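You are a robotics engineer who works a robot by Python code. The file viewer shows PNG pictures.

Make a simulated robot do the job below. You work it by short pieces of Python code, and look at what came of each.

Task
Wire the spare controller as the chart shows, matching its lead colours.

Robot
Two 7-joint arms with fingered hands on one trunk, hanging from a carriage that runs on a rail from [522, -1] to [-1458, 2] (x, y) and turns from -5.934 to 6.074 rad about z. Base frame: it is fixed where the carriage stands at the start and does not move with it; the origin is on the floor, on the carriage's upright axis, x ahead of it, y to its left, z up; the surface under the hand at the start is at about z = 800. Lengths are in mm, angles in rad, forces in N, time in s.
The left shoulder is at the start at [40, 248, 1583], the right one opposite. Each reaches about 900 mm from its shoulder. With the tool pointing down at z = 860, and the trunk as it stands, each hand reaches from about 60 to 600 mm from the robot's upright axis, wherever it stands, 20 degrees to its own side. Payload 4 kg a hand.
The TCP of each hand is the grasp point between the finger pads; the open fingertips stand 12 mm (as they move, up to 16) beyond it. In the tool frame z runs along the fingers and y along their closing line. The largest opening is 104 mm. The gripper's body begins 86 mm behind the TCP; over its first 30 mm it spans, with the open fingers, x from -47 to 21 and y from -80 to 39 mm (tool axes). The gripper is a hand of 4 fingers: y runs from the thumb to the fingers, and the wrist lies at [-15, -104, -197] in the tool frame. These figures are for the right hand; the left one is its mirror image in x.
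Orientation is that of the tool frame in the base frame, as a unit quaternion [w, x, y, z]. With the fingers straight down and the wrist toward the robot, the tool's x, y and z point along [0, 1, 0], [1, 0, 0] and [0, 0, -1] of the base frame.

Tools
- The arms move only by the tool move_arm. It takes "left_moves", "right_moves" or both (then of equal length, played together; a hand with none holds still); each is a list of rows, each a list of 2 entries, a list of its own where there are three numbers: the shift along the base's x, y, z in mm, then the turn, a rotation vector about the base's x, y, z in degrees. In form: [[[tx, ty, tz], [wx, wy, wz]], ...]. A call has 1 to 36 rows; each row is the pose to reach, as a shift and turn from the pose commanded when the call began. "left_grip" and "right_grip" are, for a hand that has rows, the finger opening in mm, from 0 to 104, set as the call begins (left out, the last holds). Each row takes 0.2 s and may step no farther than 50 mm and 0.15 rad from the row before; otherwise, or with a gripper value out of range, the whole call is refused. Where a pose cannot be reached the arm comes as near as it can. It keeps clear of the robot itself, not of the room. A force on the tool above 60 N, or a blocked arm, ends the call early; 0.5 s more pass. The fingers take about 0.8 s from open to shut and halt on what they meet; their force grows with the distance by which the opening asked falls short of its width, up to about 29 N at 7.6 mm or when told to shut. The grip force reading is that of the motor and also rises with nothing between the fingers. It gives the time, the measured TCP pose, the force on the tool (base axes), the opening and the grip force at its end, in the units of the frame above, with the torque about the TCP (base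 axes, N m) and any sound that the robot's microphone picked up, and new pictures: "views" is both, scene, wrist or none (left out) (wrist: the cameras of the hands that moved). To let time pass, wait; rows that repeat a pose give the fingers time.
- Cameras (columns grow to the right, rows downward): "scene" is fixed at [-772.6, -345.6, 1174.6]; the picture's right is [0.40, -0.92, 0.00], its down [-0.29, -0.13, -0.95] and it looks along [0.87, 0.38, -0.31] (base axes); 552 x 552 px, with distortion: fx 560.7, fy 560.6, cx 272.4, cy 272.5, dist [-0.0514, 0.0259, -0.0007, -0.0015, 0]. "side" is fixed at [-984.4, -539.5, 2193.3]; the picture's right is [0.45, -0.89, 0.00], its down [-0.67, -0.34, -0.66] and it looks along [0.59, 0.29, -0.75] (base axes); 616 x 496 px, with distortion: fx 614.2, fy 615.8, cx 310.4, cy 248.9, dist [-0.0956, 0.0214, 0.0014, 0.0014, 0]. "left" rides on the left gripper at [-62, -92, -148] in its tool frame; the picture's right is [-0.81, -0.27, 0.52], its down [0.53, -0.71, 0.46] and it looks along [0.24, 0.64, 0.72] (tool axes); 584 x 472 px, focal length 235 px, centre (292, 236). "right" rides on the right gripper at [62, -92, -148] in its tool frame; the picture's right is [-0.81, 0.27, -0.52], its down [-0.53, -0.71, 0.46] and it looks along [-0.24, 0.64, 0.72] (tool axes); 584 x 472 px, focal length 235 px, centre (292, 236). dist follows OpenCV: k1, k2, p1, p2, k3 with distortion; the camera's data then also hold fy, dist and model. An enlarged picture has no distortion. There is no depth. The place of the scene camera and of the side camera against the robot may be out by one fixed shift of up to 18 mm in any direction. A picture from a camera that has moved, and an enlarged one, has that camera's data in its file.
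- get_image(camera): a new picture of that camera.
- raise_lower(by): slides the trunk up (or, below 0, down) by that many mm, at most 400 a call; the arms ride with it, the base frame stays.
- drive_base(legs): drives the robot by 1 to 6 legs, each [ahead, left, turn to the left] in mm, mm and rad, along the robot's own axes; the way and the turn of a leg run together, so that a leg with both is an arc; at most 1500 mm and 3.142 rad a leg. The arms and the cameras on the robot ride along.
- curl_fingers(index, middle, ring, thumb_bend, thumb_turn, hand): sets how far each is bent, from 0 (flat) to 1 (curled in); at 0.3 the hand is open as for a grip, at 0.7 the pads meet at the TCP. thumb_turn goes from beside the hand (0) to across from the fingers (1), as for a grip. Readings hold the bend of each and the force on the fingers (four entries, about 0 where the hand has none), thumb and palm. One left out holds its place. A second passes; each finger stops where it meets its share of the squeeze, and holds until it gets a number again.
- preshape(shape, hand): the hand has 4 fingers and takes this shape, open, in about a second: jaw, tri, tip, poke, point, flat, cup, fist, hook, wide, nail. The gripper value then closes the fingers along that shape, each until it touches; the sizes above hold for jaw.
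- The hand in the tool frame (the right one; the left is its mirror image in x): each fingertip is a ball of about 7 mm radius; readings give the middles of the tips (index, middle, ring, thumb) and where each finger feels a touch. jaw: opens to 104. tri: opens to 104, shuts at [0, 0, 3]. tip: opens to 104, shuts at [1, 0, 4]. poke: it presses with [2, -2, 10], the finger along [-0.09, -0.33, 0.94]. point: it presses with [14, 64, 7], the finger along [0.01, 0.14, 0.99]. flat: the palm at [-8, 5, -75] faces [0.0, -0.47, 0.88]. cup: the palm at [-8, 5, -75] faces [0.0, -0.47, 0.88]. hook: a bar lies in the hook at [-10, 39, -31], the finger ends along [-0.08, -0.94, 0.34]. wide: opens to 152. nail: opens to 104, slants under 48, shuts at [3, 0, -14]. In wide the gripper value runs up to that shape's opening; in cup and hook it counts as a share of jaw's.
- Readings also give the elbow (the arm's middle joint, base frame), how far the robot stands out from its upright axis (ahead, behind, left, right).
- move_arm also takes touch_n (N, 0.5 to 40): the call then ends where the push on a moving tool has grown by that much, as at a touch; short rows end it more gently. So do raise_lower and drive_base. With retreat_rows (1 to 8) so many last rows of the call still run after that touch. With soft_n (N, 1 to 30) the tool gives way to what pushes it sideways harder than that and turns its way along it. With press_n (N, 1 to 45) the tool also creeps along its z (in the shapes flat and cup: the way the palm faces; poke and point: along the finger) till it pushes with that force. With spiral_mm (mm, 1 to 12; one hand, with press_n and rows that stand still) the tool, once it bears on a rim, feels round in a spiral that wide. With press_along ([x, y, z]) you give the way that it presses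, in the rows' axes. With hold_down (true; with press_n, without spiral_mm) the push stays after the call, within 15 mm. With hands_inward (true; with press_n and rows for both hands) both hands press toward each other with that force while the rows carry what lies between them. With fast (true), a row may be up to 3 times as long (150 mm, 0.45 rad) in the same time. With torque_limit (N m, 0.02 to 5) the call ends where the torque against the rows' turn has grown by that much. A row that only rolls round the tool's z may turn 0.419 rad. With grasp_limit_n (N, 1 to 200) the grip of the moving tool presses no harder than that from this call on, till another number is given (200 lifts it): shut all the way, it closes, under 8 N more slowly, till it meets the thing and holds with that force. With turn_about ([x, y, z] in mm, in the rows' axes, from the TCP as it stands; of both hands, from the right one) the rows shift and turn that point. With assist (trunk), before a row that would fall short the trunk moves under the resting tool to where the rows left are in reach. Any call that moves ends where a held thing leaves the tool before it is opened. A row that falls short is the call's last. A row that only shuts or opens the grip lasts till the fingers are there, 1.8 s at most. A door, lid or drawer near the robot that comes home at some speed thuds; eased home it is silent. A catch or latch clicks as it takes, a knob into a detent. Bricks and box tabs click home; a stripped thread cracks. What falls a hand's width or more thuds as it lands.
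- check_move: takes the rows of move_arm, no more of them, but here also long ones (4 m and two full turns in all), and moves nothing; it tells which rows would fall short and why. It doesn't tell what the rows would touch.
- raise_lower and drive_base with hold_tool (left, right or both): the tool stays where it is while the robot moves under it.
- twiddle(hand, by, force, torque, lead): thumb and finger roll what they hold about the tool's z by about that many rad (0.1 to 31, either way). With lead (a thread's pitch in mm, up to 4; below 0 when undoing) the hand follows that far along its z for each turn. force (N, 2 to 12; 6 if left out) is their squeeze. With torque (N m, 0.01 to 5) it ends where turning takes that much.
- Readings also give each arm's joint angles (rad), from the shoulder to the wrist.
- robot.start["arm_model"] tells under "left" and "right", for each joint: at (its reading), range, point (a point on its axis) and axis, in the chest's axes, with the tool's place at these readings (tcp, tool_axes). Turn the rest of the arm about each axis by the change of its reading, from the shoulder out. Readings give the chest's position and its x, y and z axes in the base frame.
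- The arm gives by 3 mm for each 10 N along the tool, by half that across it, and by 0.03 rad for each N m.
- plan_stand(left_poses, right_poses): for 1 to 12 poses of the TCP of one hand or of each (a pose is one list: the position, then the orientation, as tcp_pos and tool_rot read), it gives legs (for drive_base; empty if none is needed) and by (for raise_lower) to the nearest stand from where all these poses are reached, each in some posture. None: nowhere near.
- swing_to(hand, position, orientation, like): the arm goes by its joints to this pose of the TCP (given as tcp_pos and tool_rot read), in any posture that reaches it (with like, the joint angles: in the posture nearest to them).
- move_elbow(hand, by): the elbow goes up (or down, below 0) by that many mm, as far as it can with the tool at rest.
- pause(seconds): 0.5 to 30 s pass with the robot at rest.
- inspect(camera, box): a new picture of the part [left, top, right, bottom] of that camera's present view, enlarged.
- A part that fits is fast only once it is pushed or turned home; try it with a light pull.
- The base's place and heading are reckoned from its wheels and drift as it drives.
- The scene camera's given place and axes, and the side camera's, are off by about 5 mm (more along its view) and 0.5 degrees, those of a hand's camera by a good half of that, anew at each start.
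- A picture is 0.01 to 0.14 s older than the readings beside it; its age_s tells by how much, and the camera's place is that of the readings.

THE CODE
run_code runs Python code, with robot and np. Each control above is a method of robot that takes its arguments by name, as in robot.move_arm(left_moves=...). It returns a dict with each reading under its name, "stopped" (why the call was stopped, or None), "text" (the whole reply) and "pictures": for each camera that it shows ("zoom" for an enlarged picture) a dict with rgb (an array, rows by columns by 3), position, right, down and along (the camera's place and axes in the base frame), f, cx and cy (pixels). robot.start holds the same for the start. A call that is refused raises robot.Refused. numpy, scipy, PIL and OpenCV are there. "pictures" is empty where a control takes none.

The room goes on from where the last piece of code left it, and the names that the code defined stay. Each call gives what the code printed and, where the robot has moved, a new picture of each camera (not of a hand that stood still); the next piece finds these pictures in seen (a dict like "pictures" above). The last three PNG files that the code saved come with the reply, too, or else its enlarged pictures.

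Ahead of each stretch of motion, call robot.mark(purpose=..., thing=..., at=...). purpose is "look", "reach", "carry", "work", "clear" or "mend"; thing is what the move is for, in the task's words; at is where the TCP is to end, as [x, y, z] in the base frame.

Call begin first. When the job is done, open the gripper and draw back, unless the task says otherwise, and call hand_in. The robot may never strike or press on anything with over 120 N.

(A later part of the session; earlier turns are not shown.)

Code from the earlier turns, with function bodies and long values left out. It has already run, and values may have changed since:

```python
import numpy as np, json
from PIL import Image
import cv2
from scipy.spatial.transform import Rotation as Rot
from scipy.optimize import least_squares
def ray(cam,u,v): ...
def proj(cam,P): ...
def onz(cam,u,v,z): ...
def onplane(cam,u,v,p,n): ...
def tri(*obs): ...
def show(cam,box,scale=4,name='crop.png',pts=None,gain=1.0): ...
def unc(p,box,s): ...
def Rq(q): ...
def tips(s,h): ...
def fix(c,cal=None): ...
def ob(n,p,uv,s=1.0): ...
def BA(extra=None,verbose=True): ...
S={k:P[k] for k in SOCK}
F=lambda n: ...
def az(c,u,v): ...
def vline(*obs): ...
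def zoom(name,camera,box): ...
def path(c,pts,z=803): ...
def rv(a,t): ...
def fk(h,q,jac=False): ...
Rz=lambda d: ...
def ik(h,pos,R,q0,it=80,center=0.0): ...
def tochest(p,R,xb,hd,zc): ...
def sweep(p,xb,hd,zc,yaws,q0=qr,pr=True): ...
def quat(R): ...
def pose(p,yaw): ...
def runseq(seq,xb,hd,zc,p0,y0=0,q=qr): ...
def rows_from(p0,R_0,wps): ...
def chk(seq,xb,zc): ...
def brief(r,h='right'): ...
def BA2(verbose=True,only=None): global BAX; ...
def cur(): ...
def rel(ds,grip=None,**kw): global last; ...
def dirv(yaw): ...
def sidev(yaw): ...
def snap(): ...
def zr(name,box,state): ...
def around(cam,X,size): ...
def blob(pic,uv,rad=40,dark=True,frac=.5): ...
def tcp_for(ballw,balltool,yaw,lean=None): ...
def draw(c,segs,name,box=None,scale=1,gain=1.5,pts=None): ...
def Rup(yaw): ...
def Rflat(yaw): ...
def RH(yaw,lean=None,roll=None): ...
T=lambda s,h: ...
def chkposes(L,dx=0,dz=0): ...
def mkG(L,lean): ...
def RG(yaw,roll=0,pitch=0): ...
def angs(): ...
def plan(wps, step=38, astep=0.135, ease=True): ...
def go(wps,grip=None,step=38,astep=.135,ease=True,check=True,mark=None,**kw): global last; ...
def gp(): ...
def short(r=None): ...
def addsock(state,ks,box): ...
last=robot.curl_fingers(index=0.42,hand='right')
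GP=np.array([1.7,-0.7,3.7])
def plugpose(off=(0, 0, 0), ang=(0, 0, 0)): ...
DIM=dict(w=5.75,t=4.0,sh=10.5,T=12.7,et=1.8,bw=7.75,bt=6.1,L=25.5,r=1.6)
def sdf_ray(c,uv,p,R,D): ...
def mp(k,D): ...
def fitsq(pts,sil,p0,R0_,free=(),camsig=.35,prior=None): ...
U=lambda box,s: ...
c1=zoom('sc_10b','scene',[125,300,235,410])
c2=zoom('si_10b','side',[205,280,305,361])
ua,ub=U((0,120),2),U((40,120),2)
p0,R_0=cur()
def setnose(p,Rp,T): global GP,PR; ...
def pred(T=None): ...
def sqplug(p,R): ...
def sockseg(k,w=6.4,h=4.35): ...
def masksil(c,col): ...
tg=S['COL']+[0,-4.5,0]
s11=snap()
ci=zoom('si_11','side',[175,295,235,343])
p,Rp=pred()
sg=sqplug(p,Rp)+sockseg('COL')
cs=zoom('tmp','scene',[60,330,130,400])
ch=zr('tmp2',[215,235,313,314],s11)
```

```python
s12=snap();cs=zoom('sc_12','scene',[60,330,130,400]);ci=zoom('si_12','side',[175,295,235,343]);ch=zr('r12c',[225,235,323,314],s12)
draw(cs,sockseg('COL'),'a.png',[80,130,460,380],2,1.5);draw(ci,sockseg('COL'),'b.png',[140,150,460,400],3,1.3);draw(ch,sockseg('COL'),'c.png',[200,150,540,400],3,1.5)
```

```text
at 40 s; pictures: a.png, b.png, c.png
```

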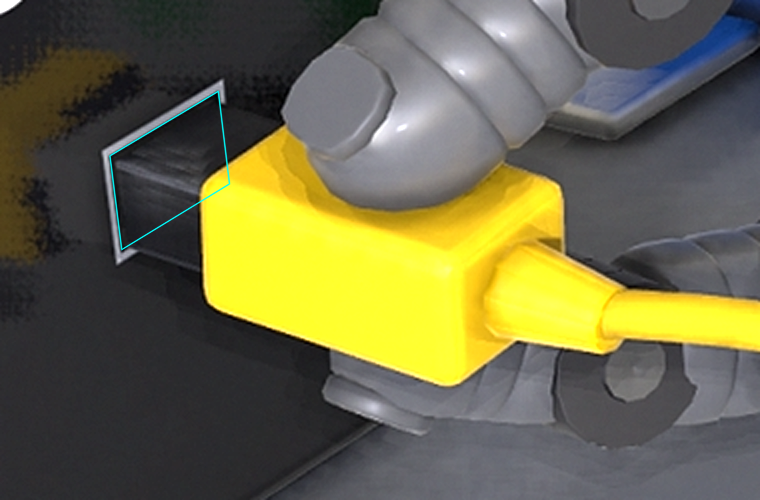

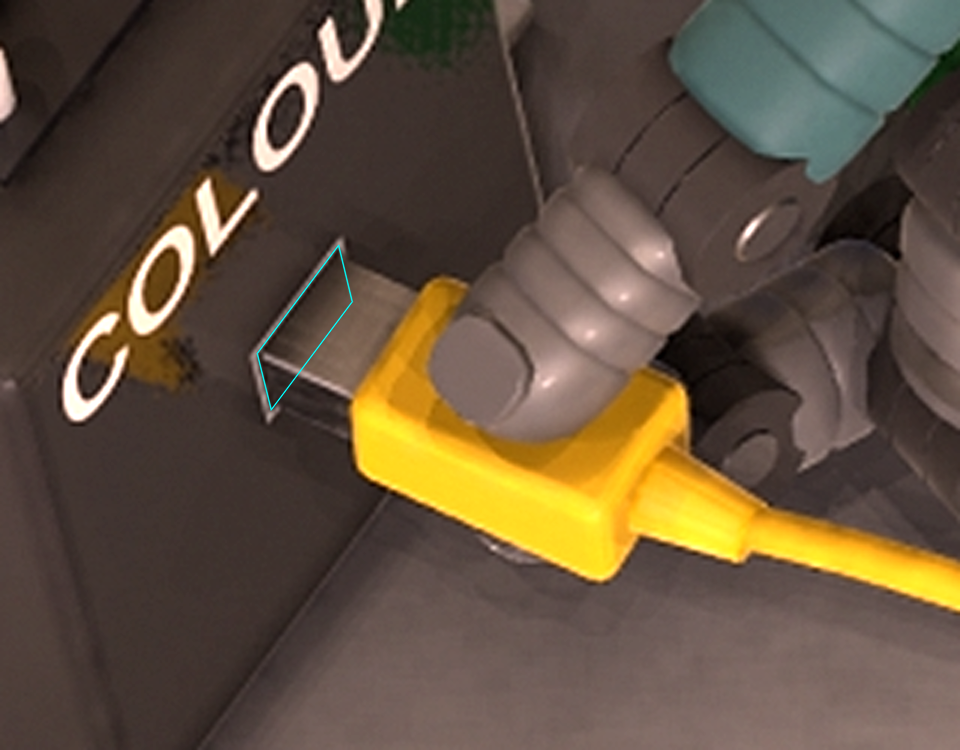

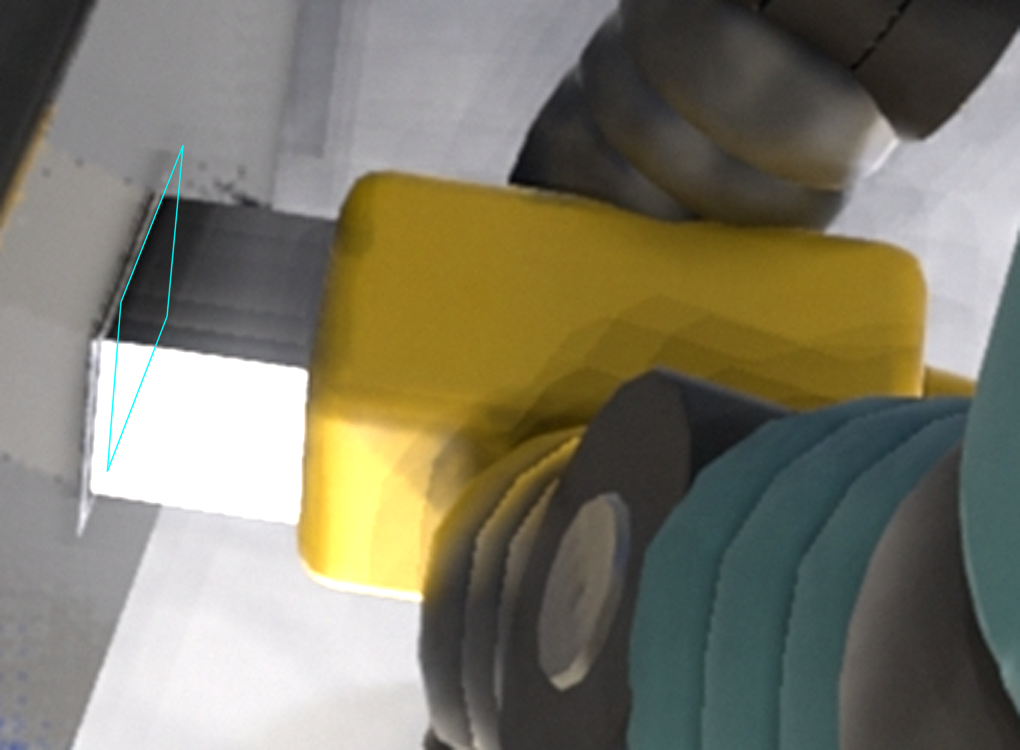

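```python
ua,ub,uc=U((80,130),2),U((140,150),3),U((200,150),3)
sil=[(cs,ua(*p)) for p in [(230,319),(330,350),(430,382),(490,365),(201,200),(203,280),(240,156),(275,133),(540,174),(562,205)]]+[(ci,ub(*p)) for p in [(385,486),(480,532),(580,576),(353,430),(355,460),(385,355),(420,298),(665,378),(690,415),(625,555)]]+[(ch,uc(*p)) for p in [(400,171),(500,184),(720,223),(860,237),(350,590),(410,600),(299,540),(337,225),(926,300),(923,380)]]
pts=[(ch,('root',1,-1),uc(308,369))]
p,Rp=pred();p,Rp,D=fitsq(pts,sil,p-[0,4,0],Rp,camsig=.6)
def rep(p,Rp,k):
    a=Rp[:,0];print('front',p,'nose end',p+a*DIM['T'],'at face',p+a*(S[k][1]-p[1])/a[1]-S[k],'gap',round(S[k][1]-p[1],2),'yaw',round(np.degrees(np.arctan2(-a[0],a[1])),1),'pitch',round(np.degrees(np.arcsin(a[2])),1),'wide axis tilt',round(np.degrees(np.arcsin(Rp[2,1])),1))
rep(p,Rp,'COL');w=tips(last,'right')[[0,3]];print((w-p)@Rp)
```

```text
cost 18.4 cam shifts [[-0.49, 0.85, 0.39], [0.06, -0.55, -0.38], [0.37, -0.28, -0.01]] sd ang [0.89 0.35 0.36] {}
front [-297.52  135.33  835.8 ] nose end [-298.24  148.07  837.2 ] at face [-1.32  0.    0.5 ] gap 8.86 yaw 3.2 pitch 6.3 wide axis tilt 0.3
[[-12.57   3.51   9.93]
 [-12.09   1.71 -10.97]]
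at 40 s; pictures: none, as the robot has not moved
```

```python
p0,R_0=cur();GP=R_0.T@(S['COL']-p0);a=angs();print(a)
go([(S['COL']+[0,0,.8],a[0]-2.5,a[1]+.3,a[2]-7)],astep=.05,mark=('work','plug the yellow lead into COLOUR'));short()
cs=zoom('tmp','scene',[60,330,130,400]);ch=zr('tmp2',[225,235,323,314],s12)
```

```text
[-1.02 87.85 -0.64]
t 41.3 stop None GP [-295.84  143.02  836.21] ang [-3.49 88.6  -7.27] F [0.2, -3.2, -2.6] T [-0.09, -0.02, 0.02] 
  fing [29.1, 0.0, 0.1, 0.0, 25.9, 0.0] bend [0.66, 1.0, 1.0, 0.67, 1.0] tips [1.1, 10.7, 2.9] [-1.9, -8.4, 1.9] world [-293.56  121.63  826.85] [-295.46  121.53  846.12] q [0.077, 0.18, -1.25, 1.47, 0.946, -1.367, 1.571]
at 41 s; pictures: scene, right, side, 152_zoom.png, 153_zoom.png
```

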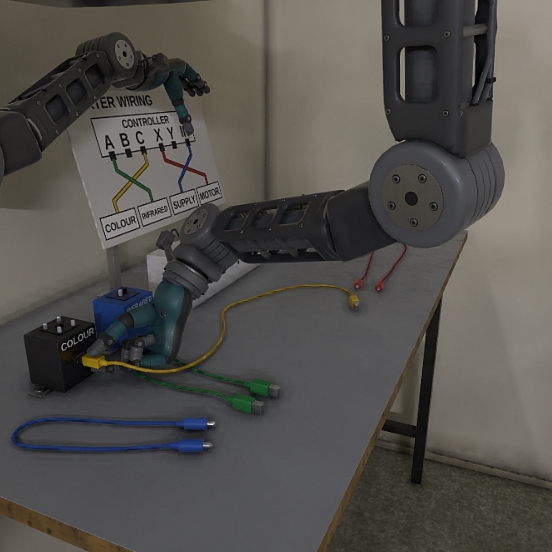

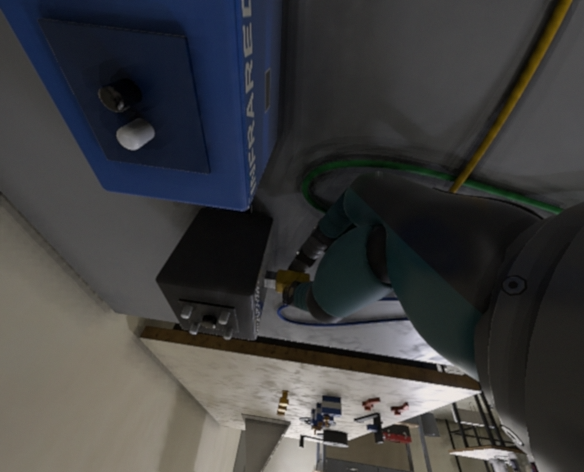

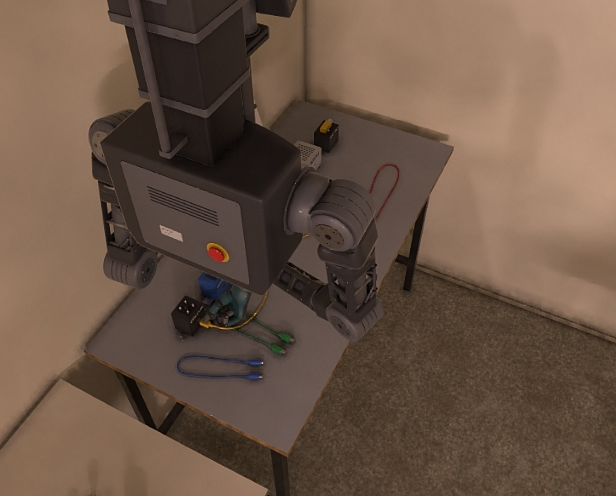

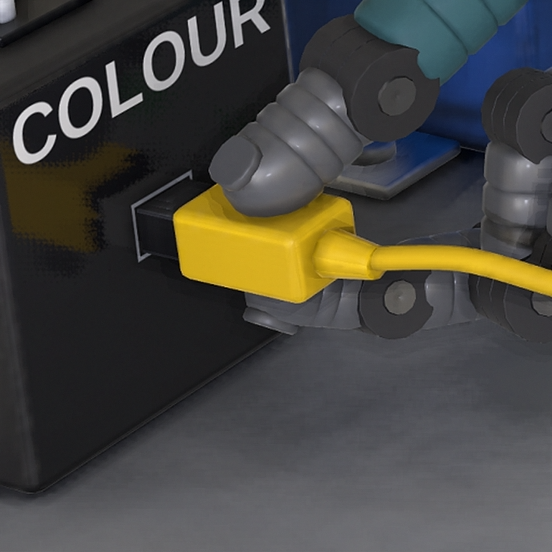

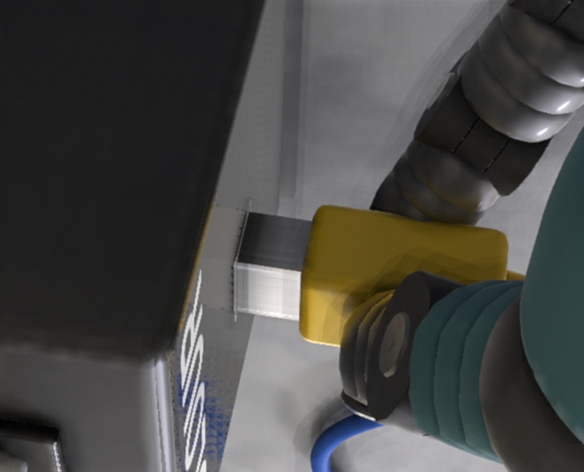

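```python
robot.mark(purpose='work',thing='plug the yellow lead into COLOUR',at=(cur()[0]+[0,10,0]).tolist())
rel([[0,0,0]]*8,press_n=10,press_along=[0,1,0]);short()
cs=zoom('tmp','scene',[60,330,130,400]);ch=zr('tmp2',[225,235,323,314],s12)
```

```text
t 43.0 stop None GP [-295.68  148.1   835.61] ang [-3.39 88.54 -7.52] F [0.9, -7.9, -0.7] T [-0.07, 0.06, 0.0] 
  fing [27.9, 0.1, 0.0, 0.1, 26.5, 0.0] bend [0.65, 1.0, 1.0, 0.67, 1.0] tips [0.9, 11.8, 4.0] [-2.5, -9.1, 1.7] world [-294.34  126.83  825.13] [-295.43  126.16  846.39] q [0.08, 0.161, -1.251, 1.449, 0.942, -1.368, 1.573]
at 43 s; pictures: scene, right, side, 156_zoom.png, 157_zoom.png
```

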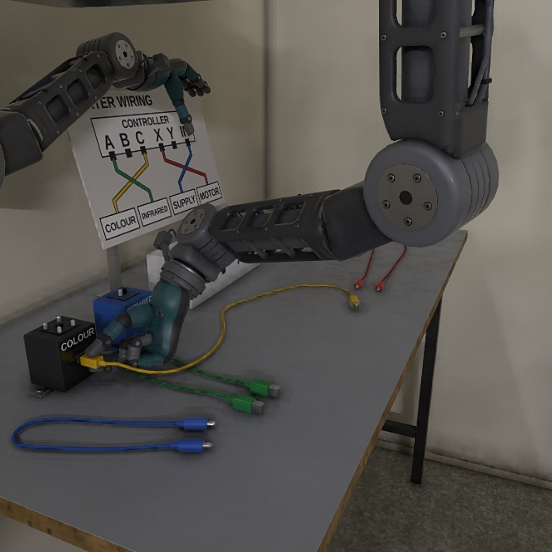

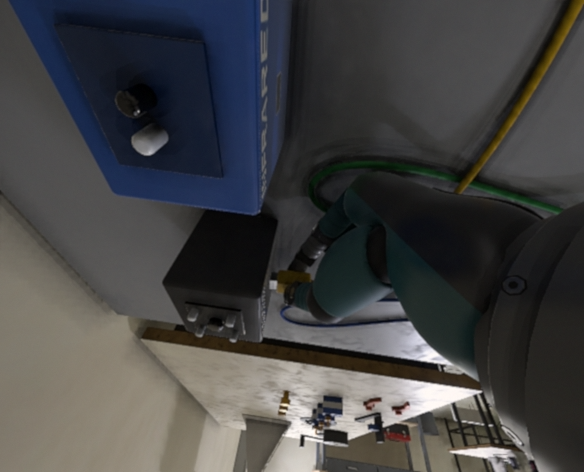

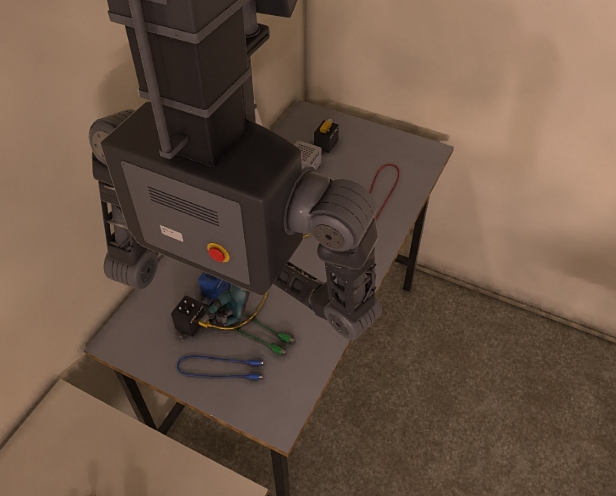

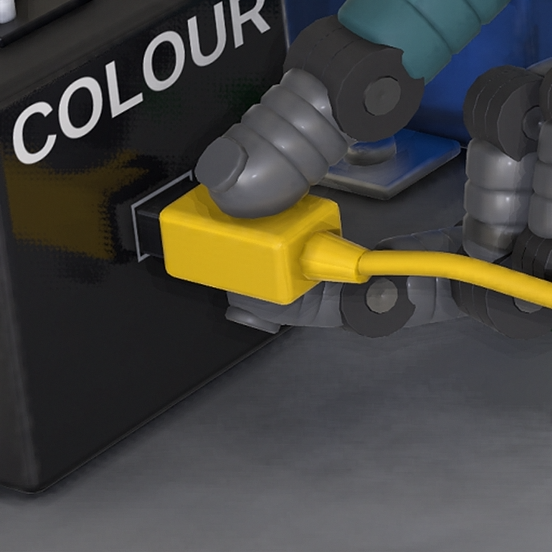

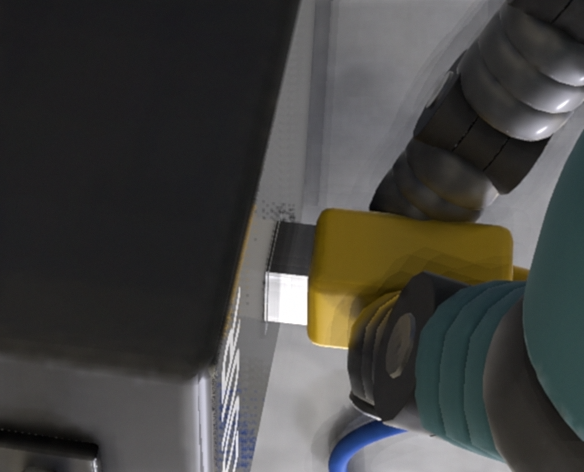

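```python
rel([[0,0,0]]*10,press_n=16,press_along=[0,1,0]);short()
cs=zoom('tmp','scene',[60,330,130,400]);ch=zr('tmp2',[225,235,323,314],s12)
```

```text
t 45.2 stop None GP [-293.79  150.19  835.96] ang [-3.35 88.63 -7.69] F [2.1, -15.8, 2.1] T [-0.08, 0.04, 0.03] 
  fing [25.5, 0.0, 0.0, 0.0, 28.8, 0.1] bend [0.64, 1.0, 1.0, 0.68, 1.0] tips [-0.2, 11.9, 5.2] [-3.5, -8.7, 2.4] world [-294.02  128.46  825.39] [-294.58  127.66  846.42] q [0.084, 0.147, -1.253, 1.436, 0.941, -1.372, 1.574]
at 45 s; pictures: scene, side, 160_zoom.png, 161_zoom.png
```

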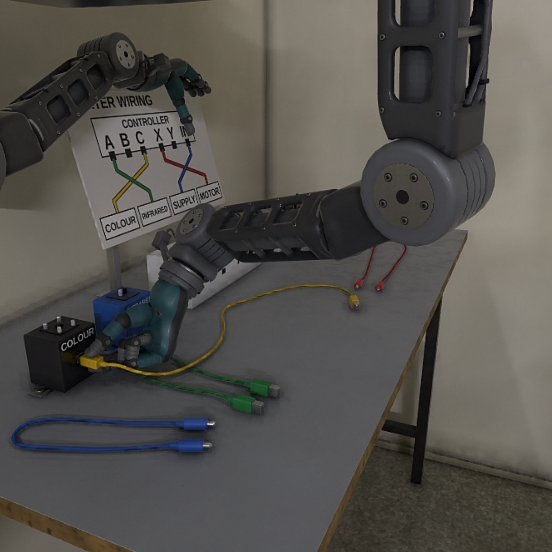

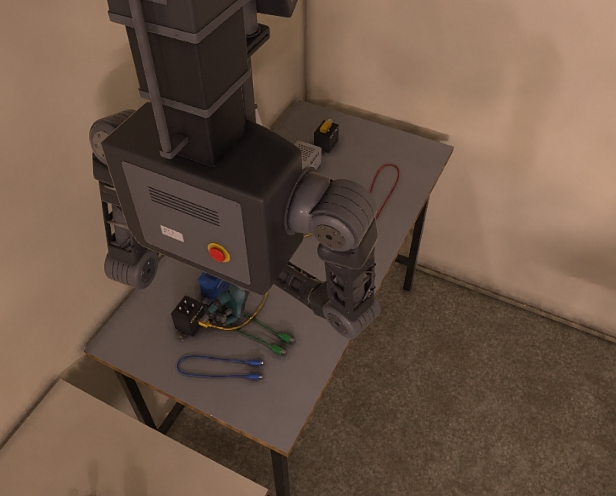

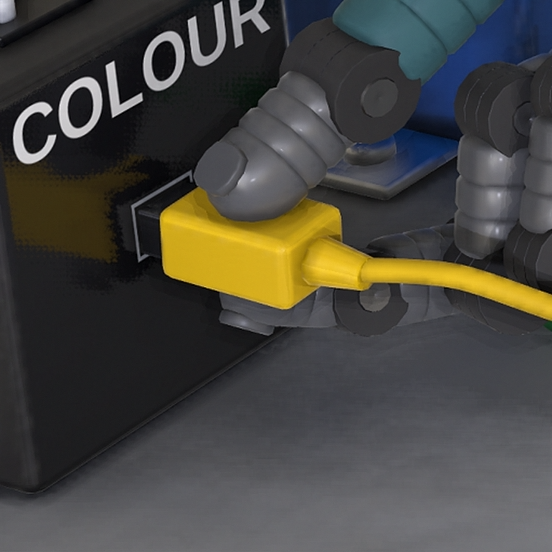

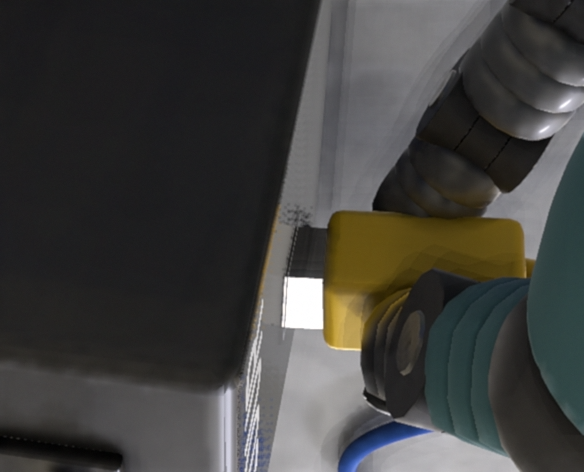

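```python
print(last['text'])
s13=snap();cs=zoom('sc_13','scene',[60,330,130,400]);ci=zoom('si_13','side',[175,295,235,343]);ch=zr('r13c',[225,235,323,314],s13)
def edge(c,uv,col,nrm,half=7):
    s=cv2.GaussianBlur(masksil(c,col),(0,0),.6);ts=np.linspace(-half,half,8*half+1);pts=np.array(uv)+ts[:,None]*nrm
    v=cv2.remap(s.astype(np.float32),pts[:,0].astype(np.float32)[None],pts[:,1].astype(np.float32)[None],cv2.INTER_LINEAR)[0]
    vi,vo=v[:8].mean(),v[-8:].mean()
    if vi-vo<.22 or vo>.3+(.12 if c['cam']=='side' else 0): return None
    th=vo+(vi-vo)*.55;k=np.nonzero((v[:-1]>=th)&(v[1:]<th))[0]
    if len(k)!=1:return None
    k=k[0];return pts[k]+(pts[k+1]-pts[k])*(v[k]-th)/(v[k]-v[k+1])
_sph=np.array([[np.cos(a)*np.cos(b),np.sin(a)*np.cos(b),np.sin(b)] for a in np.linspace(0,2*np.pi,24,endpoint=False) for b in np.linspace(-1.57,1.57,13)])
def bodypts(kind):
    if kind=='sq':
        D=DIM;r=D['r'];return np.concatenate([_sph*r+[-D['L']/2+i*(D['L']/2-r),j*(D['bw']-r),k*(D['bt']-r)] for i in(-1,1) for j in(-1,1) for k in(-1,1)])
    r=RD['r'];return np.concatenate([_sph[::3]*r+[a,(RD['R']-r)*np.cos(t),(RD['R']-r)*np.sin(t)] for a in(-r,-RD['L']+r) for t in np.linspace(0,2*np.pi,48,endpoint=False)])
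RD=dict(R=6.65,L=26.2,r=.6,T=9.5,pin=2.75)
from scipy.spatial import ConvexHull
def hull(c,p,R,B):
    uv=proj(c,p+B@R.T);return ConvexHull(uv)
def autofit(cams,p,R,col,kind='sq',camsig=(.15,.15,1.),it=3,tips_=None,half=(14,8,5),dbg=None,extra=None):
    B=bodypts(kind);dc=np.zeros((len(cams),3));p00=p.copy();R00=R.copy();x=np.zeros(6+3*len(cams))
    un=lambda x:(p00+x[:3],R00@Rot.from_rotvec(x[3:6]).as_matrix(),x[6:].reshape(-1,3))
    for k in range(it):
        p,R,dc=un(x);E=[]
        for c,d in zip(cams,dc):
            H=hull(c,p+d,R,B);V=H.points[H.vertices];V=np.vstack([V,V[:1]]);s=np.concatenate([[0],np.cumsum(np.linalg.norm(np.diff(V,axis=0),axis=1))]);e=[]
            mmpx=((p-c['position'])@c['along'])/c['f']
            for t in np.linspace(0,s[-1],70,endpoint=False):
                uv=np.array([np.interp(t,s,V[:,0]),np.interp(t,s,V[:,1])]);n=H.equations[np.argmax(H.equations[:,:2]@uv+H.equations[:,2]),:2]
                q=edge(c,uv,col,n,max(3,int(half[k]*.14/mmpx)))
                if q is not None:e.append(q)
            E.append((np.array(e).reshape(-1,2),mmpx))
        def res(x):
            p,R,dc=un(x);r=[]
            for c,d,(e,mmpx) in zip(cams,dc,E):
                if len(e): H=hull(c,p+d,R,B);r+=list((e@H.equations[:,:2].T+H.equations[:,2]).max(1)*mmpx/.15)
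            r+=list((dc/np.array(camsig)[:len(cams),None]).ravel())+list(x[:3]/4)+list(x[3:6]/.15)
            if extra: r+=list(extra(p,R,dc))
            return np.array(r)
        s_=least_squares(res,x,loss='cauchy',f_scale=1.5,x_scale=[1]*3+[.05]*3+[1]*(3*len(cams)),max_nfev=15);x=s_.x
    p,R,dc=un(x);sd=np.sqrt(np.diag(np.linalg.pinv(s_.jac.T@s_.jac)))
    print('edge pts',[len(e) for e,_ in E],'cost',round(s_.cost,1),'shifts',dc.round(2).tolist(),'sd',sd[:3],np.degrees(sd[3:6]))
    if dbg:
        ims=[]
        for c,d,(e,mmpx) in zip(cams,dc,E):
            H=hull(c,p+d,R,B);cen=proj(c,p+R@[-8,0,0]);hw=30/mmpx;sc_=420/(2*hw);M=np.array([[sc_,0,210-cen[0]*sc_],[0,sc_,180-cen[1]*sc_]])
            im=np.clip(cv2.warpAffine(c['rgb'],M,(420,360),flags=cv2.INTER_CUBIC)*1.5,0,255).astype(np.uint8);tr=lambda q:(np.atleast_2d(q)@M[:,:2].T+M[:,2])
            cv2.polylines(im,[(tr(H.points[H.vertices])*16).astype(np.int32)],True,(0,255,255),1,cv2.LINE_AA,4)
            for q in tr(e) if len(e) else []: cv2.circle(im,(int(q[0]*16),int(q[1]*16)),24,(255,0,255),-1,cv2.LINE_AA,4)
            for a,b in (sqplug(p+d,R) if kind=='sq' else rdplug(p+d,R))+(dbg if isinstance(dbg,list) else []): cv2.line(im,tuple((tr(proj(c,a))[0]*16).astype(int).tolist()),tuple((tr(proj(c,b))[0]*16).astype(int).tolist()),(0,255,255),1,cv2.LINE_AA,4)
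            ims.append(im)
        Image.fromarray(np.hstack(ims)).save('fit.png')
    return p,R,dc
def rdplug(p,R):
    ts=np.linspace(0,2*np.pi,17);ring=lambda a,r:[p+R@[a,r*np.cos(t),r*np.sin(t)] for t in ts];s=[]
    for q in (ring(RD['T']-1,RD['pin']),ring(0,RD['pin'])): s+=list(zip(q[:-1],q[1:]))
    return s+[(p,p+R[:,0]*RD['T'])]
RS=np.array([[0,1,0],[1,0,0],[0,0,-1.]]).T
p,Rp,dc=autofit([cs,ci,ch],S['COL']-[0,5,0],RS,'y',dbg=sockseg('COL'));rep(p,Rp,'COL')
```

```text
time: 45.2
left_tcp_pos: [166.1, 235.7, 1127.3]
left_tool_rot: [0.321, 0.623, 0.701, 0.134]
left_contact_force: [0.5, -0.1, -0.7]
left_mean force: [-0.06, -0.05, 0.08]
left_ft_torque: [0.01, 0.0, 0.01]
left_grip_width: 103.7
left_gripper_force: 0.0
left_shape: jaw
left_bend: [0.3, 0.3, 0.3, 0.3, 0.97]
left_finger forces: [0.0, 0.0, 0.0, 0.1, 0.0, 0.0]
left_fingertips: [[-6.7, 58.7, 2.8], [10.6, 59.2, 3.8], [28.2, 60.1, -0.1], [-0.2, -59.4, 2.4]]
left_joint angles: [-0.349, -0.016, 0.094, 2.349, 0.237, -0.7, 0.089]
left_elbow: [-371.0, 245.2, 1090.3]
right_tcp_pos: [-290.2, 128.2, 837.8]
right_tool_rot: [-0.541, 0.666, 0.354, -0.371]
right_contact_force: [2.1, -15.8, 2.1]
right_mean force: [1.92, -13.71, 0.76]
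right_ft_torque: [-0.08, 0.04, 0.03]
right_grip_width: 4.9
right_gripper_force: 29.6
right_shape: tip
right_bend: [0.64, 1.0, 1.0, 0.68, 1.0]
right_finger forces: [25.5, 0.0, 0.0, 0.0, 28.8, 0.1]
right_fingertips: [[-0.2, 11.9, 5.2], [-7.4, -2.1, -57.5], [-26.0, -3.7, -65.8], [-3.5, -8.7, 2.4]]
right_touch: [[0.0, 9.3, 3.7], -, -, [-2.9, -4.0, 2.5]]
right_joint angles: [0.084, 0.147, -1.253, 1.436, 0.941, -1.372, 1.574]
right_elbow: [-252.5, -265.4, 1083.1]
right joints allow a turn about the tool's z of: [0.698, -2.269]
trunk travel left (down, up): [-530.0, 233.0]
robot x, y, heading: [-327.6, 2.3, 0.002]
stands out: [551.0, 111.0, 319.0, 342.0]
chest position: [-326.2, -1.4, 1408.4]
chest axes: [[1.0, 0.0, 0.0004], [0.0, 1.0, -0.0024], [-0.0004, 0.0024, 1.0]]
edge pts [50, 50, 43] cost 27.2 shifts [[0.01, -0.03, -0.0], [-0.0, 0.05, 0.02], [-3.87, -0.82, -2.17]] sd [0.25 0.25 0.3 ] [0.62 0.22 0.22]
front [-297.18  139.75  835.55] nose end [-298.16  152.52  836.34] at face [-0.82  0.   -0.45] gap 4.44 yaw 4.4 pitch 3.6 wide axis tilt -2.0
at 45 s; pictures: fit.png
```

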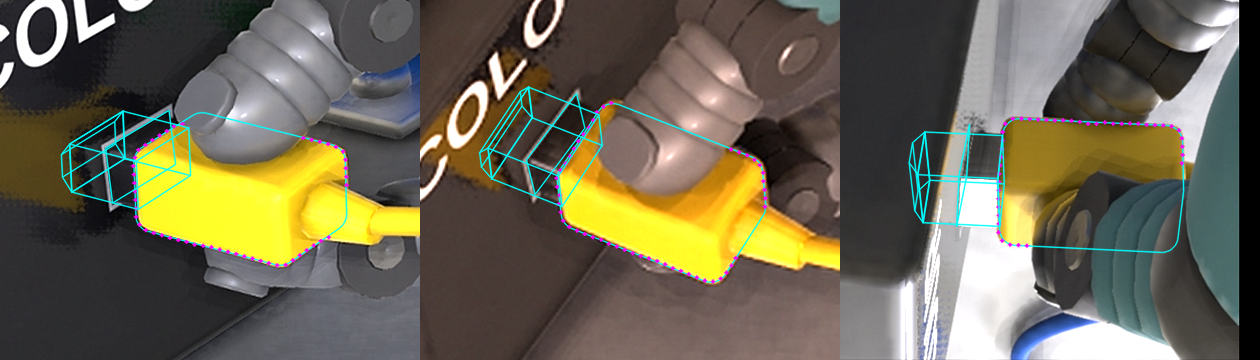

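```python
def presst(k,dyaw,dpitch,droll,N,n=4,hold=6,depth=4):
    global last
    pv=S[k]+[0,depth,0]-cur()[0];rows=[[[0,0,0],[dpitch*min(1,i/n),droll*min(1,i/n),dyaw*min(1,i/n)]] for i in range(1,n+hold+1)]
    last=robot.move_arm(right_moves=rows,turn_about=pv.tolist(),press_n=N,press_along=[0,1,0]);short()
def look(k,p=None,R=None,col='y',kind='sq',side=True,gap=4,sizes=(70,60)):
    s=snap();X=S[k]-[0,gap+10,0] if p is None else p-R[:,0]*6
    cams=[zoom('L_sc','scene',around('scene',X,sizes[0]))]
    if side:cams.append(zoom('L_si','side',around('side',X,sizes[1])))
    cams.append(zr('L_r',[225,235,323,314],s))
    p,R,dc=autofit(cams,S[k]-[0,gap,0] if p is None else p,RS if R is None else R,col,kind,camsig=[.15]*(len(cams)-1)+[.8],dbg=sockseg(k) if kind=='sq' else sockseg(k,3,3));rep(p,R,k);return p,R
presst('COL',-5,-4.5,-1,14)
p,Rp=look('COL',gap=2)
```

```text
t 47.5 stop None GP [-294.66  154.3   836.5 ] ang [ -8.78  86.94 -12.24] F [2.1, -14.0, 1.6] T [-0.03, 0.02, 0.05] 
  fing [28.3, 0.0, 0.0, 0.0, 29.2, 0.1] bend [0.64, 1.0, 1.0, 0.68, 1.0] tips [-0.3, 13.8, 4.3] [-3.1, -7.2, 0.7] world [-295.85  130.85  826.08] [-295.91  131.93  847.54] q [0.054, 0.161, -1.253, 1.497, 0.86, -1.37, 1.733] heard: snap
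edge pts [46, 33, 27] cost 24.5 shifts [[0.0, -0.01, -0.02], [0.02, 0.02, 0.02], [-1.21, -0.17, 0.23]] sd [0.25 0.24 0.29] [0.64 0.24 0.23]
front [-297.8   144.28  836.09] nose end [-297.79  157.12  835.93] at face [-1.1   0.   -0.18] gap -0.09 yaw -0.1 pitch -0.7 wide axis tilt -0.5
at 48 s; pictures: scene, right, side, fit.png
```

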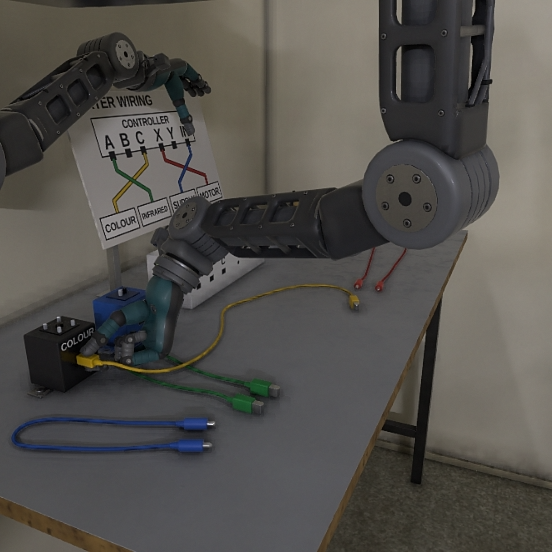

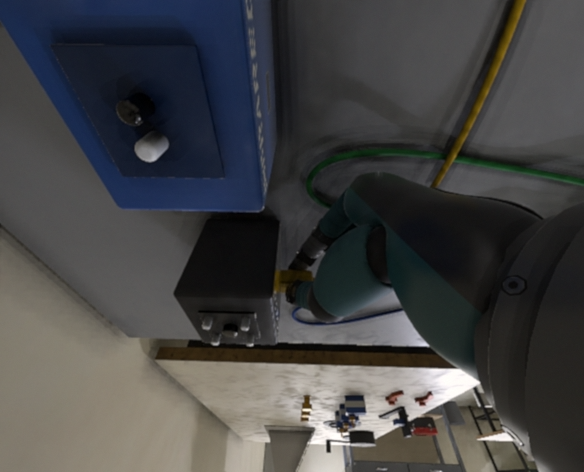

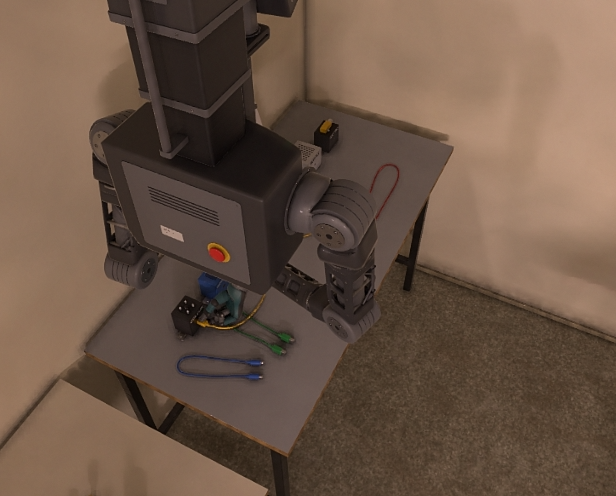

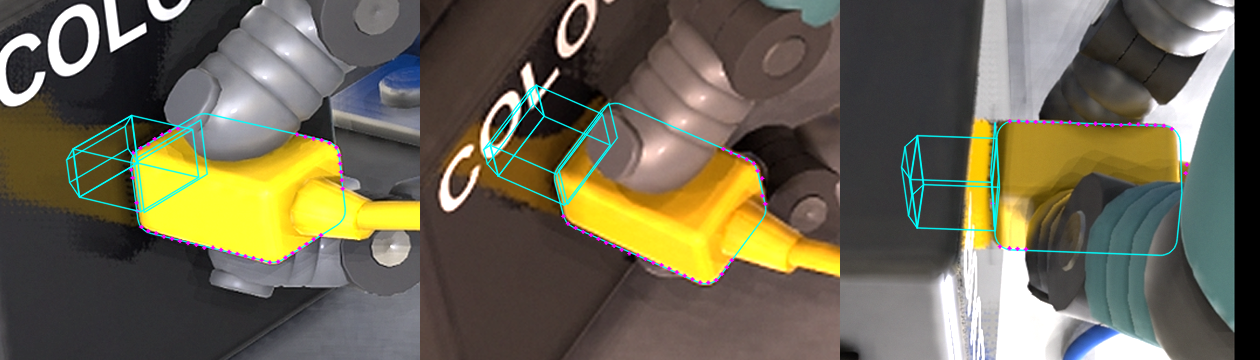

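```python
robot.mark(purpose='work',thing='light pull on the yellow plug in COLOUR',at=(cur()[0]+[0,-3,0]).tolist())
rel([[0,-2,0],[0,-3.5,0],[0,-4.5,0]]);short()
p,Rp=look('COL',gap=0)
```

```text
t 48.3 stop None GP [-293.49  154.41  836.19] ang [ -8.7   86.86 -11.96] F [1.5, -6.7, -2.5] T [-0.02, -0.02, 0.06] 
  fing [29.8, 0.0, 0.1, 0.0, 27.4, 0.0] bend [0.64, 1.0, 1.0, 0.68, 1.0] tips [1.3, 12.0, 5.0] [-3.0, -7.7, 2.8] world [-294.45  133.12  827.01] [-296.45  133.29  847.19] q [0.052, 0.168, -1.251, 1.506, 0.862, -1.368, 1.731]
edge pts [45, 35, 4] cost 11.8 shifts [[0.07, -0.05, 0.01], [-0.07, 0.05, -0.01], [-0.0, 0.02, -0.0]] sd [0.26 0.25 0.3 ] [0.64 0.32 0.32]
front [-297.45  144.67  835.92] nose end [-297.49  157.5   835.63] at face [-0.75  0.   -0.34] gap -0.48 yaw 0.2 pitch -1.3 wide axis tilt -0.9
at 48 s; pictures: scene, side, fit.png
```

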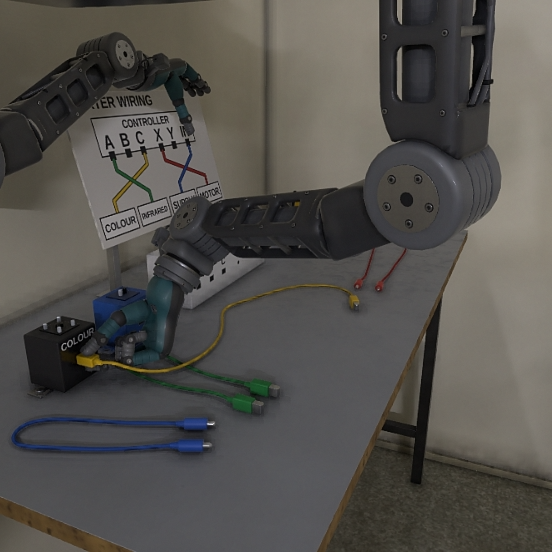

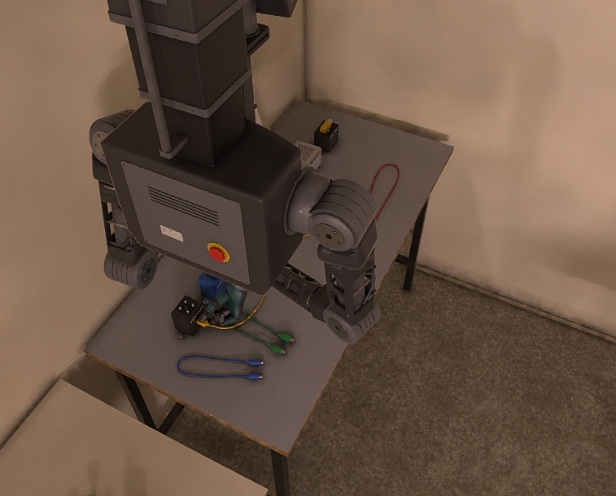

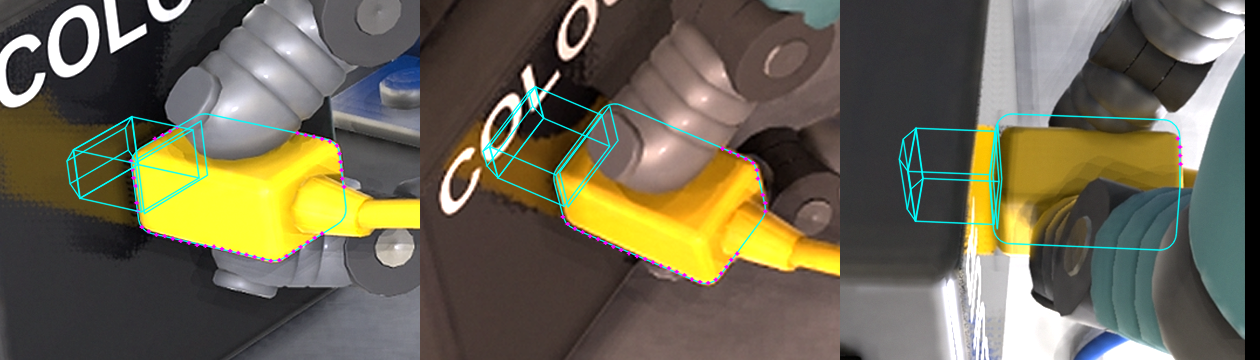

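```python
rel([[0,0,0]]*6,press_n=3.5,press_along=[0,-1,0]);short();print(last.get('right_mean force'))
p,Rp=look('COL',gap=0)
```

```text
t 49.7 stop None GP [-296.21  151.25  838.32] ang [ -8.89  86.87 -11.36] F [1.0, 3.4, -3.5] T [0.12, -0.06, 0.03] 
  fing [28.8, 0.0, 0.0, 0.0, 25.7, 0.0] bend [0.64, 1.0, 1.0, 0.68, 1.0] tips [1.3, 12.0, 5.0] [0.4, -8.0, 2.3] world [-297.23  130.06  828.91] [-296.98  132.62  848.95] q [0.045, 0.188, -1.248, 1.527, 0.866, -1.361, 1.723]
[1.35, 1.02, -3.05]
edge pts [44, 35, 4] cost 12.4 shifts [[0.07, -0.1, -0.02], [-0.06, 0.09, 0.01], [-0.38, 0.17, 0.52]] sd [0.26 0.26 0.29] [0.61 0.28 0.32]
front [-297.92  143.98  836.73] nose end [-297.71  156.75  835.48] at face [-1.22  0.    0.44] gap 0.22 yaw -1.0 pitch -5.6 wide axis tilt -1.6
at 50 s; pictures: scene, side, fit.png
```

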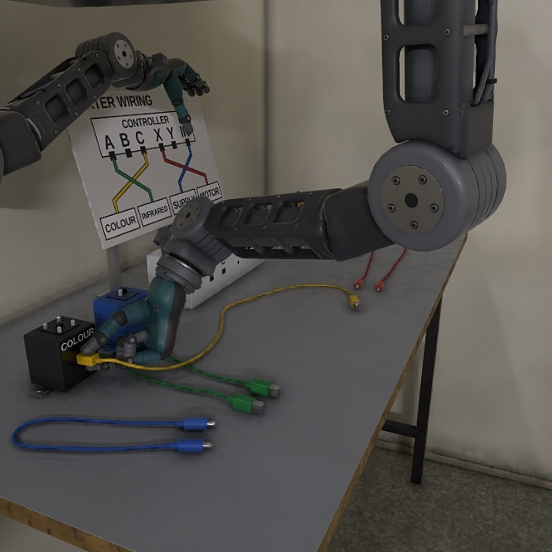

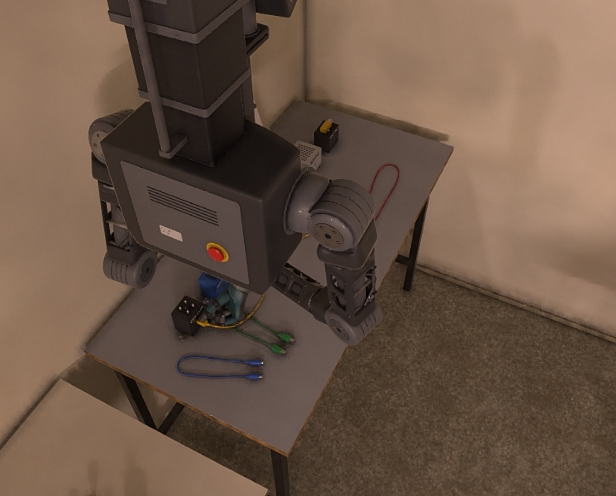

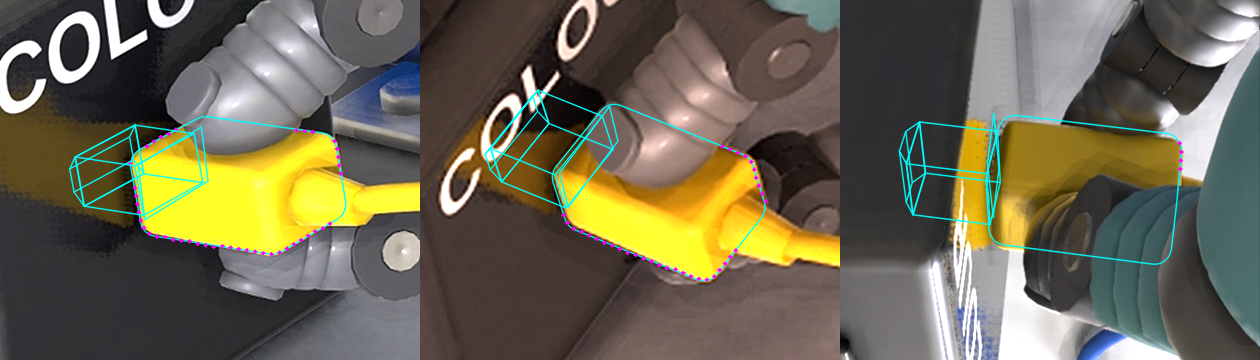

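```python
def fitlying(p,yaw,col,kind='sq',hand=None,side=True,scene=True,half=(16,9,5)):
    R=Rup(yaw);X=p-R[:,0]*6;cams=[];sig=[]
    if scene:cams.append(zoom('L_sc','scene',around('scene',X,70)));sig.append(.15)
    if side:cams.append(zoom('L_si','side',around('side',X,60)));sig.append(.15)
    if hand:cams.append(zr('L_r',around('right',X,110),snap()));sig.append(.6)
    zc=808.1 if kind=='sq' else 806.8
    p,R,dc=autofit(cams,np.array(p,float),R,col,kind,camsig=sig,dbg=True,half=half,extra=lambda p,R,dc:[(p[2]-zc)/.7,R[2,0]/.03]+([] if kind=='sq' else [R[2,2]/.01]))
    y=np.degrees(np.arctan2(-R[0,0],R[1,0]));y+=360*round((yaw-y)/360)
    print('front',p,'yaw',round(y,1),'pitch',round(np.degrees(np.arcsin(R[2,0])),1),'roll',round(np.degrees(np.arcsin(R[2,2])),1));return p,y
pg1,yg1=fitlying(np.array([-223.5,-92.5,808]),180,'g')
c=zoom('tmp','side',[160,230,380,407]);Image.fromarray(c['rgb']).save('a.png')
```

```text
edge pts [51, 52] cost 6.4 shifts [[0.06, 0.04, 0.07], [-0.07, -0.04, -0.06]] sd [0.31 0.19 0.33] [0.4  0.31 0.36]
front [-225.26  -94.71  808.27] yaw 178.0 pitch 0.6 roll -2.2
at 50 s; pictures: fit.png, a.png
```

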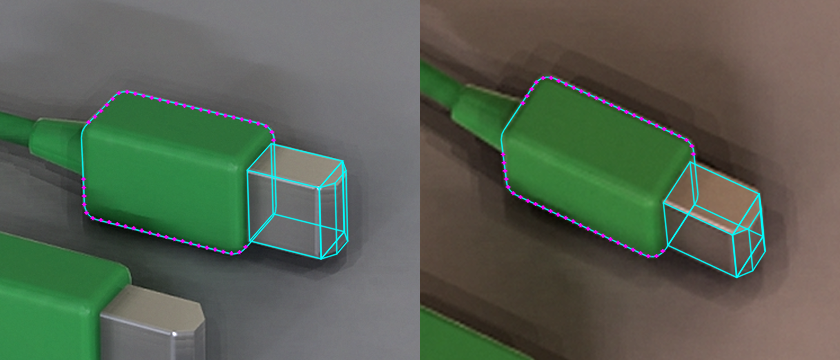

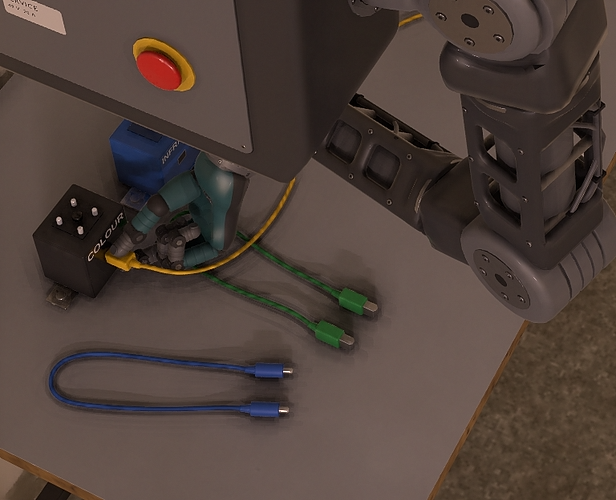

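```python
GP0=np.array([1.7,-0.7,3.7]);GP=GP0.copy();p0=gp();a=angs();print(p0,a)
go([(p0+[1,0,-.7],*a),(p0+[20,-8,1],*a),(p0+[34,-28,36],a[0]+6,a[1]-8,-7)],grip=25,step=22,mark=('clear','yellow plug in COLOUR'));short()
pg=pg1-dirv(yg1)*13.5;pg[2]=810.6
go([(np.array([-240,30,900.]),70,35),(pg+[0,15,52],160,3),(pg+[0,0,24],yg1)],astep=.14,mark=('reach','green lead, first plug'));short()
pg1,yg1=fitlying(pg1,yg1,'g',hand=True)
```

```text
[-296.88  132.7   841.4 ] [ -8.89  86.87 -11.36]
t 51.2 stop None GP [-263.34  101.42  876.85] ang [-3.01 78.9  -7.36] F [0.2, 0.5, 0.1] T [0.01, 0.0, 0.0] 
  fing [0.0, 0.1, 0.0, 0.0, 0.0, 0.0] bend [0.59, 0.94, 0.95, 0.6, 1.0] tips [-0.2, 20.1, 4.3] [-0.5, -19.7, 3.7] world [-259.77   96.62  856.83] [-268.89  102.56  895.12] q [0.112, 0.286, -1.251, 1.73, 0.831, -1.445, 1.67]
right hand would fall short: row 26, 27 (row 26: the arm would meet the robot's body; short by 2.0 mm and 0.855 rad; another posture of the arm reaches the last pose; with assist the robot looks for a place from which the rows are in reach)
right fingertips at the last pose, as now bent (base frame): [[-245.0, -78.0, 834.0], [-217.0, -50.0, 878.0], [-213.0, -32.0, 876.0], [-205.0, -80.0, 833.0]]
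Traceback (most recent call last):
  File "code65", line 4, in <module>
    go([(np.array([-240,30,900.]),70,35),(pg+[0,15,52],160,3),(pg+[0,0,24],yg1)],astep=.14,mark=('reach','green lead, first plug'));short()
    ~~^^^^^^^^^^^^^^^^^^^^^^^^^^^^^^^^^^^^^^^^^^^^^^^^^^^^^^^^^^^^^^^^^^^^^^^^^^^^^^^^^^^^^^^^^^^^^^^^^^^^^^^^^^^^^^^^^^^^^^^^^^^^^
  File "code42", line 31, in go
    if 'every row is in reach' not in t: print(t);raise RuntimeError('not in reach')
                                                  ^^^^^^^^^^^^^^^^^^^^^^^^^^^^^^^^^^
RuntimeError: not in reach
at 51 s; pictures: scene, right, side
```

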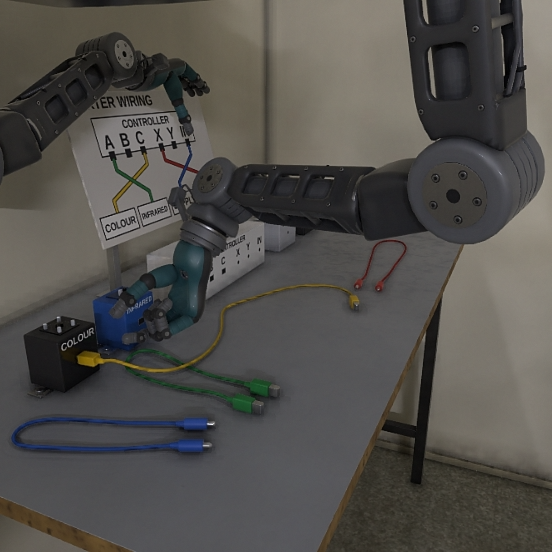

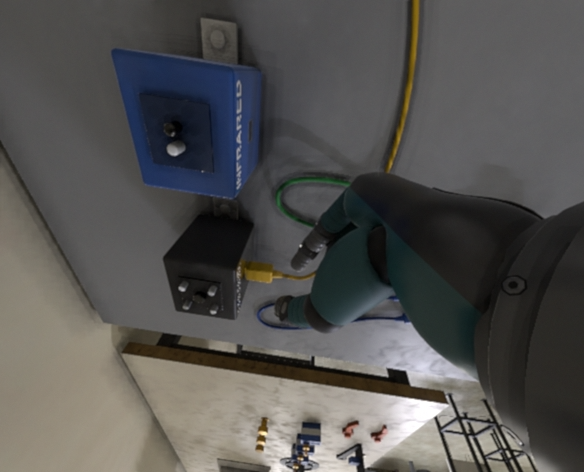

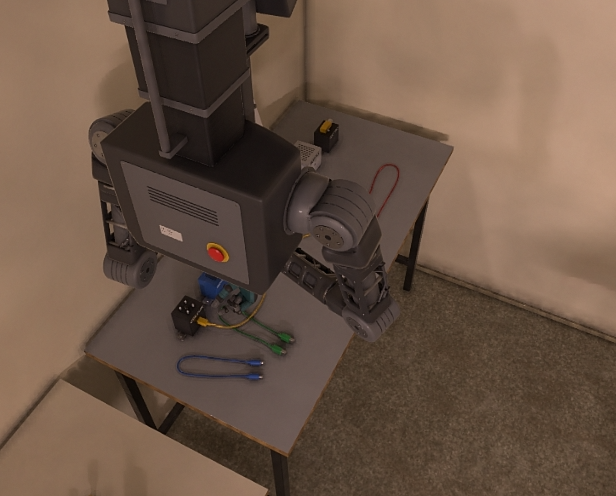

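```python
def tryp(wps,**kw):
    rows,y=plan(wps,**kw);return len(rows),robot.check_move(right_moves=rows)['text'].split('\n')[0][:230]
for L in (22,18,15,10):
    G=mkG([0,26,1.6],L)
    print(L,tryp([(np.array([-240,30,895.]),70,35),(pg+[0,12,45],160,3),(pg+[0,0,24],yg1),(pg,yg1)],astep=.14))
```

```text
22 (28, "right hand would fall short: row 26, 27, 28 (row 26: the arm would meet the robot's body; short by 1.0 mm and 0.855 rad; another posture of the arm reaches the last pose; with assist the robot looks for a place from which the rows")
18 (28, "right hand would fall short: row 26, 27, 28 (row 26: the arm would meet the robot's body; short by 1.0 mm and 0.803 rad; another posture of the arm reaches the last pose; with assist the robot looks for a place from which the rows")
15 (28, "right hand would fall short: row 25, 26, 27, 28 (row 25: the arm would meet the robot's body; short by 1.0 mm and 0.873 rad; another posture of the arm reaches the last pose; with assist the robot looks for a place from which the ")
10 (29, "right hand would fall short: row 26, 27, 28, 29 (row 26: the arm would meet the robot's body; short by 1.0 mm and 0.803 rad; another posture of the arm reaches the last pose; with assist the robot looks for a place from which the ")
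at 51 s; pictures: scene, side
```

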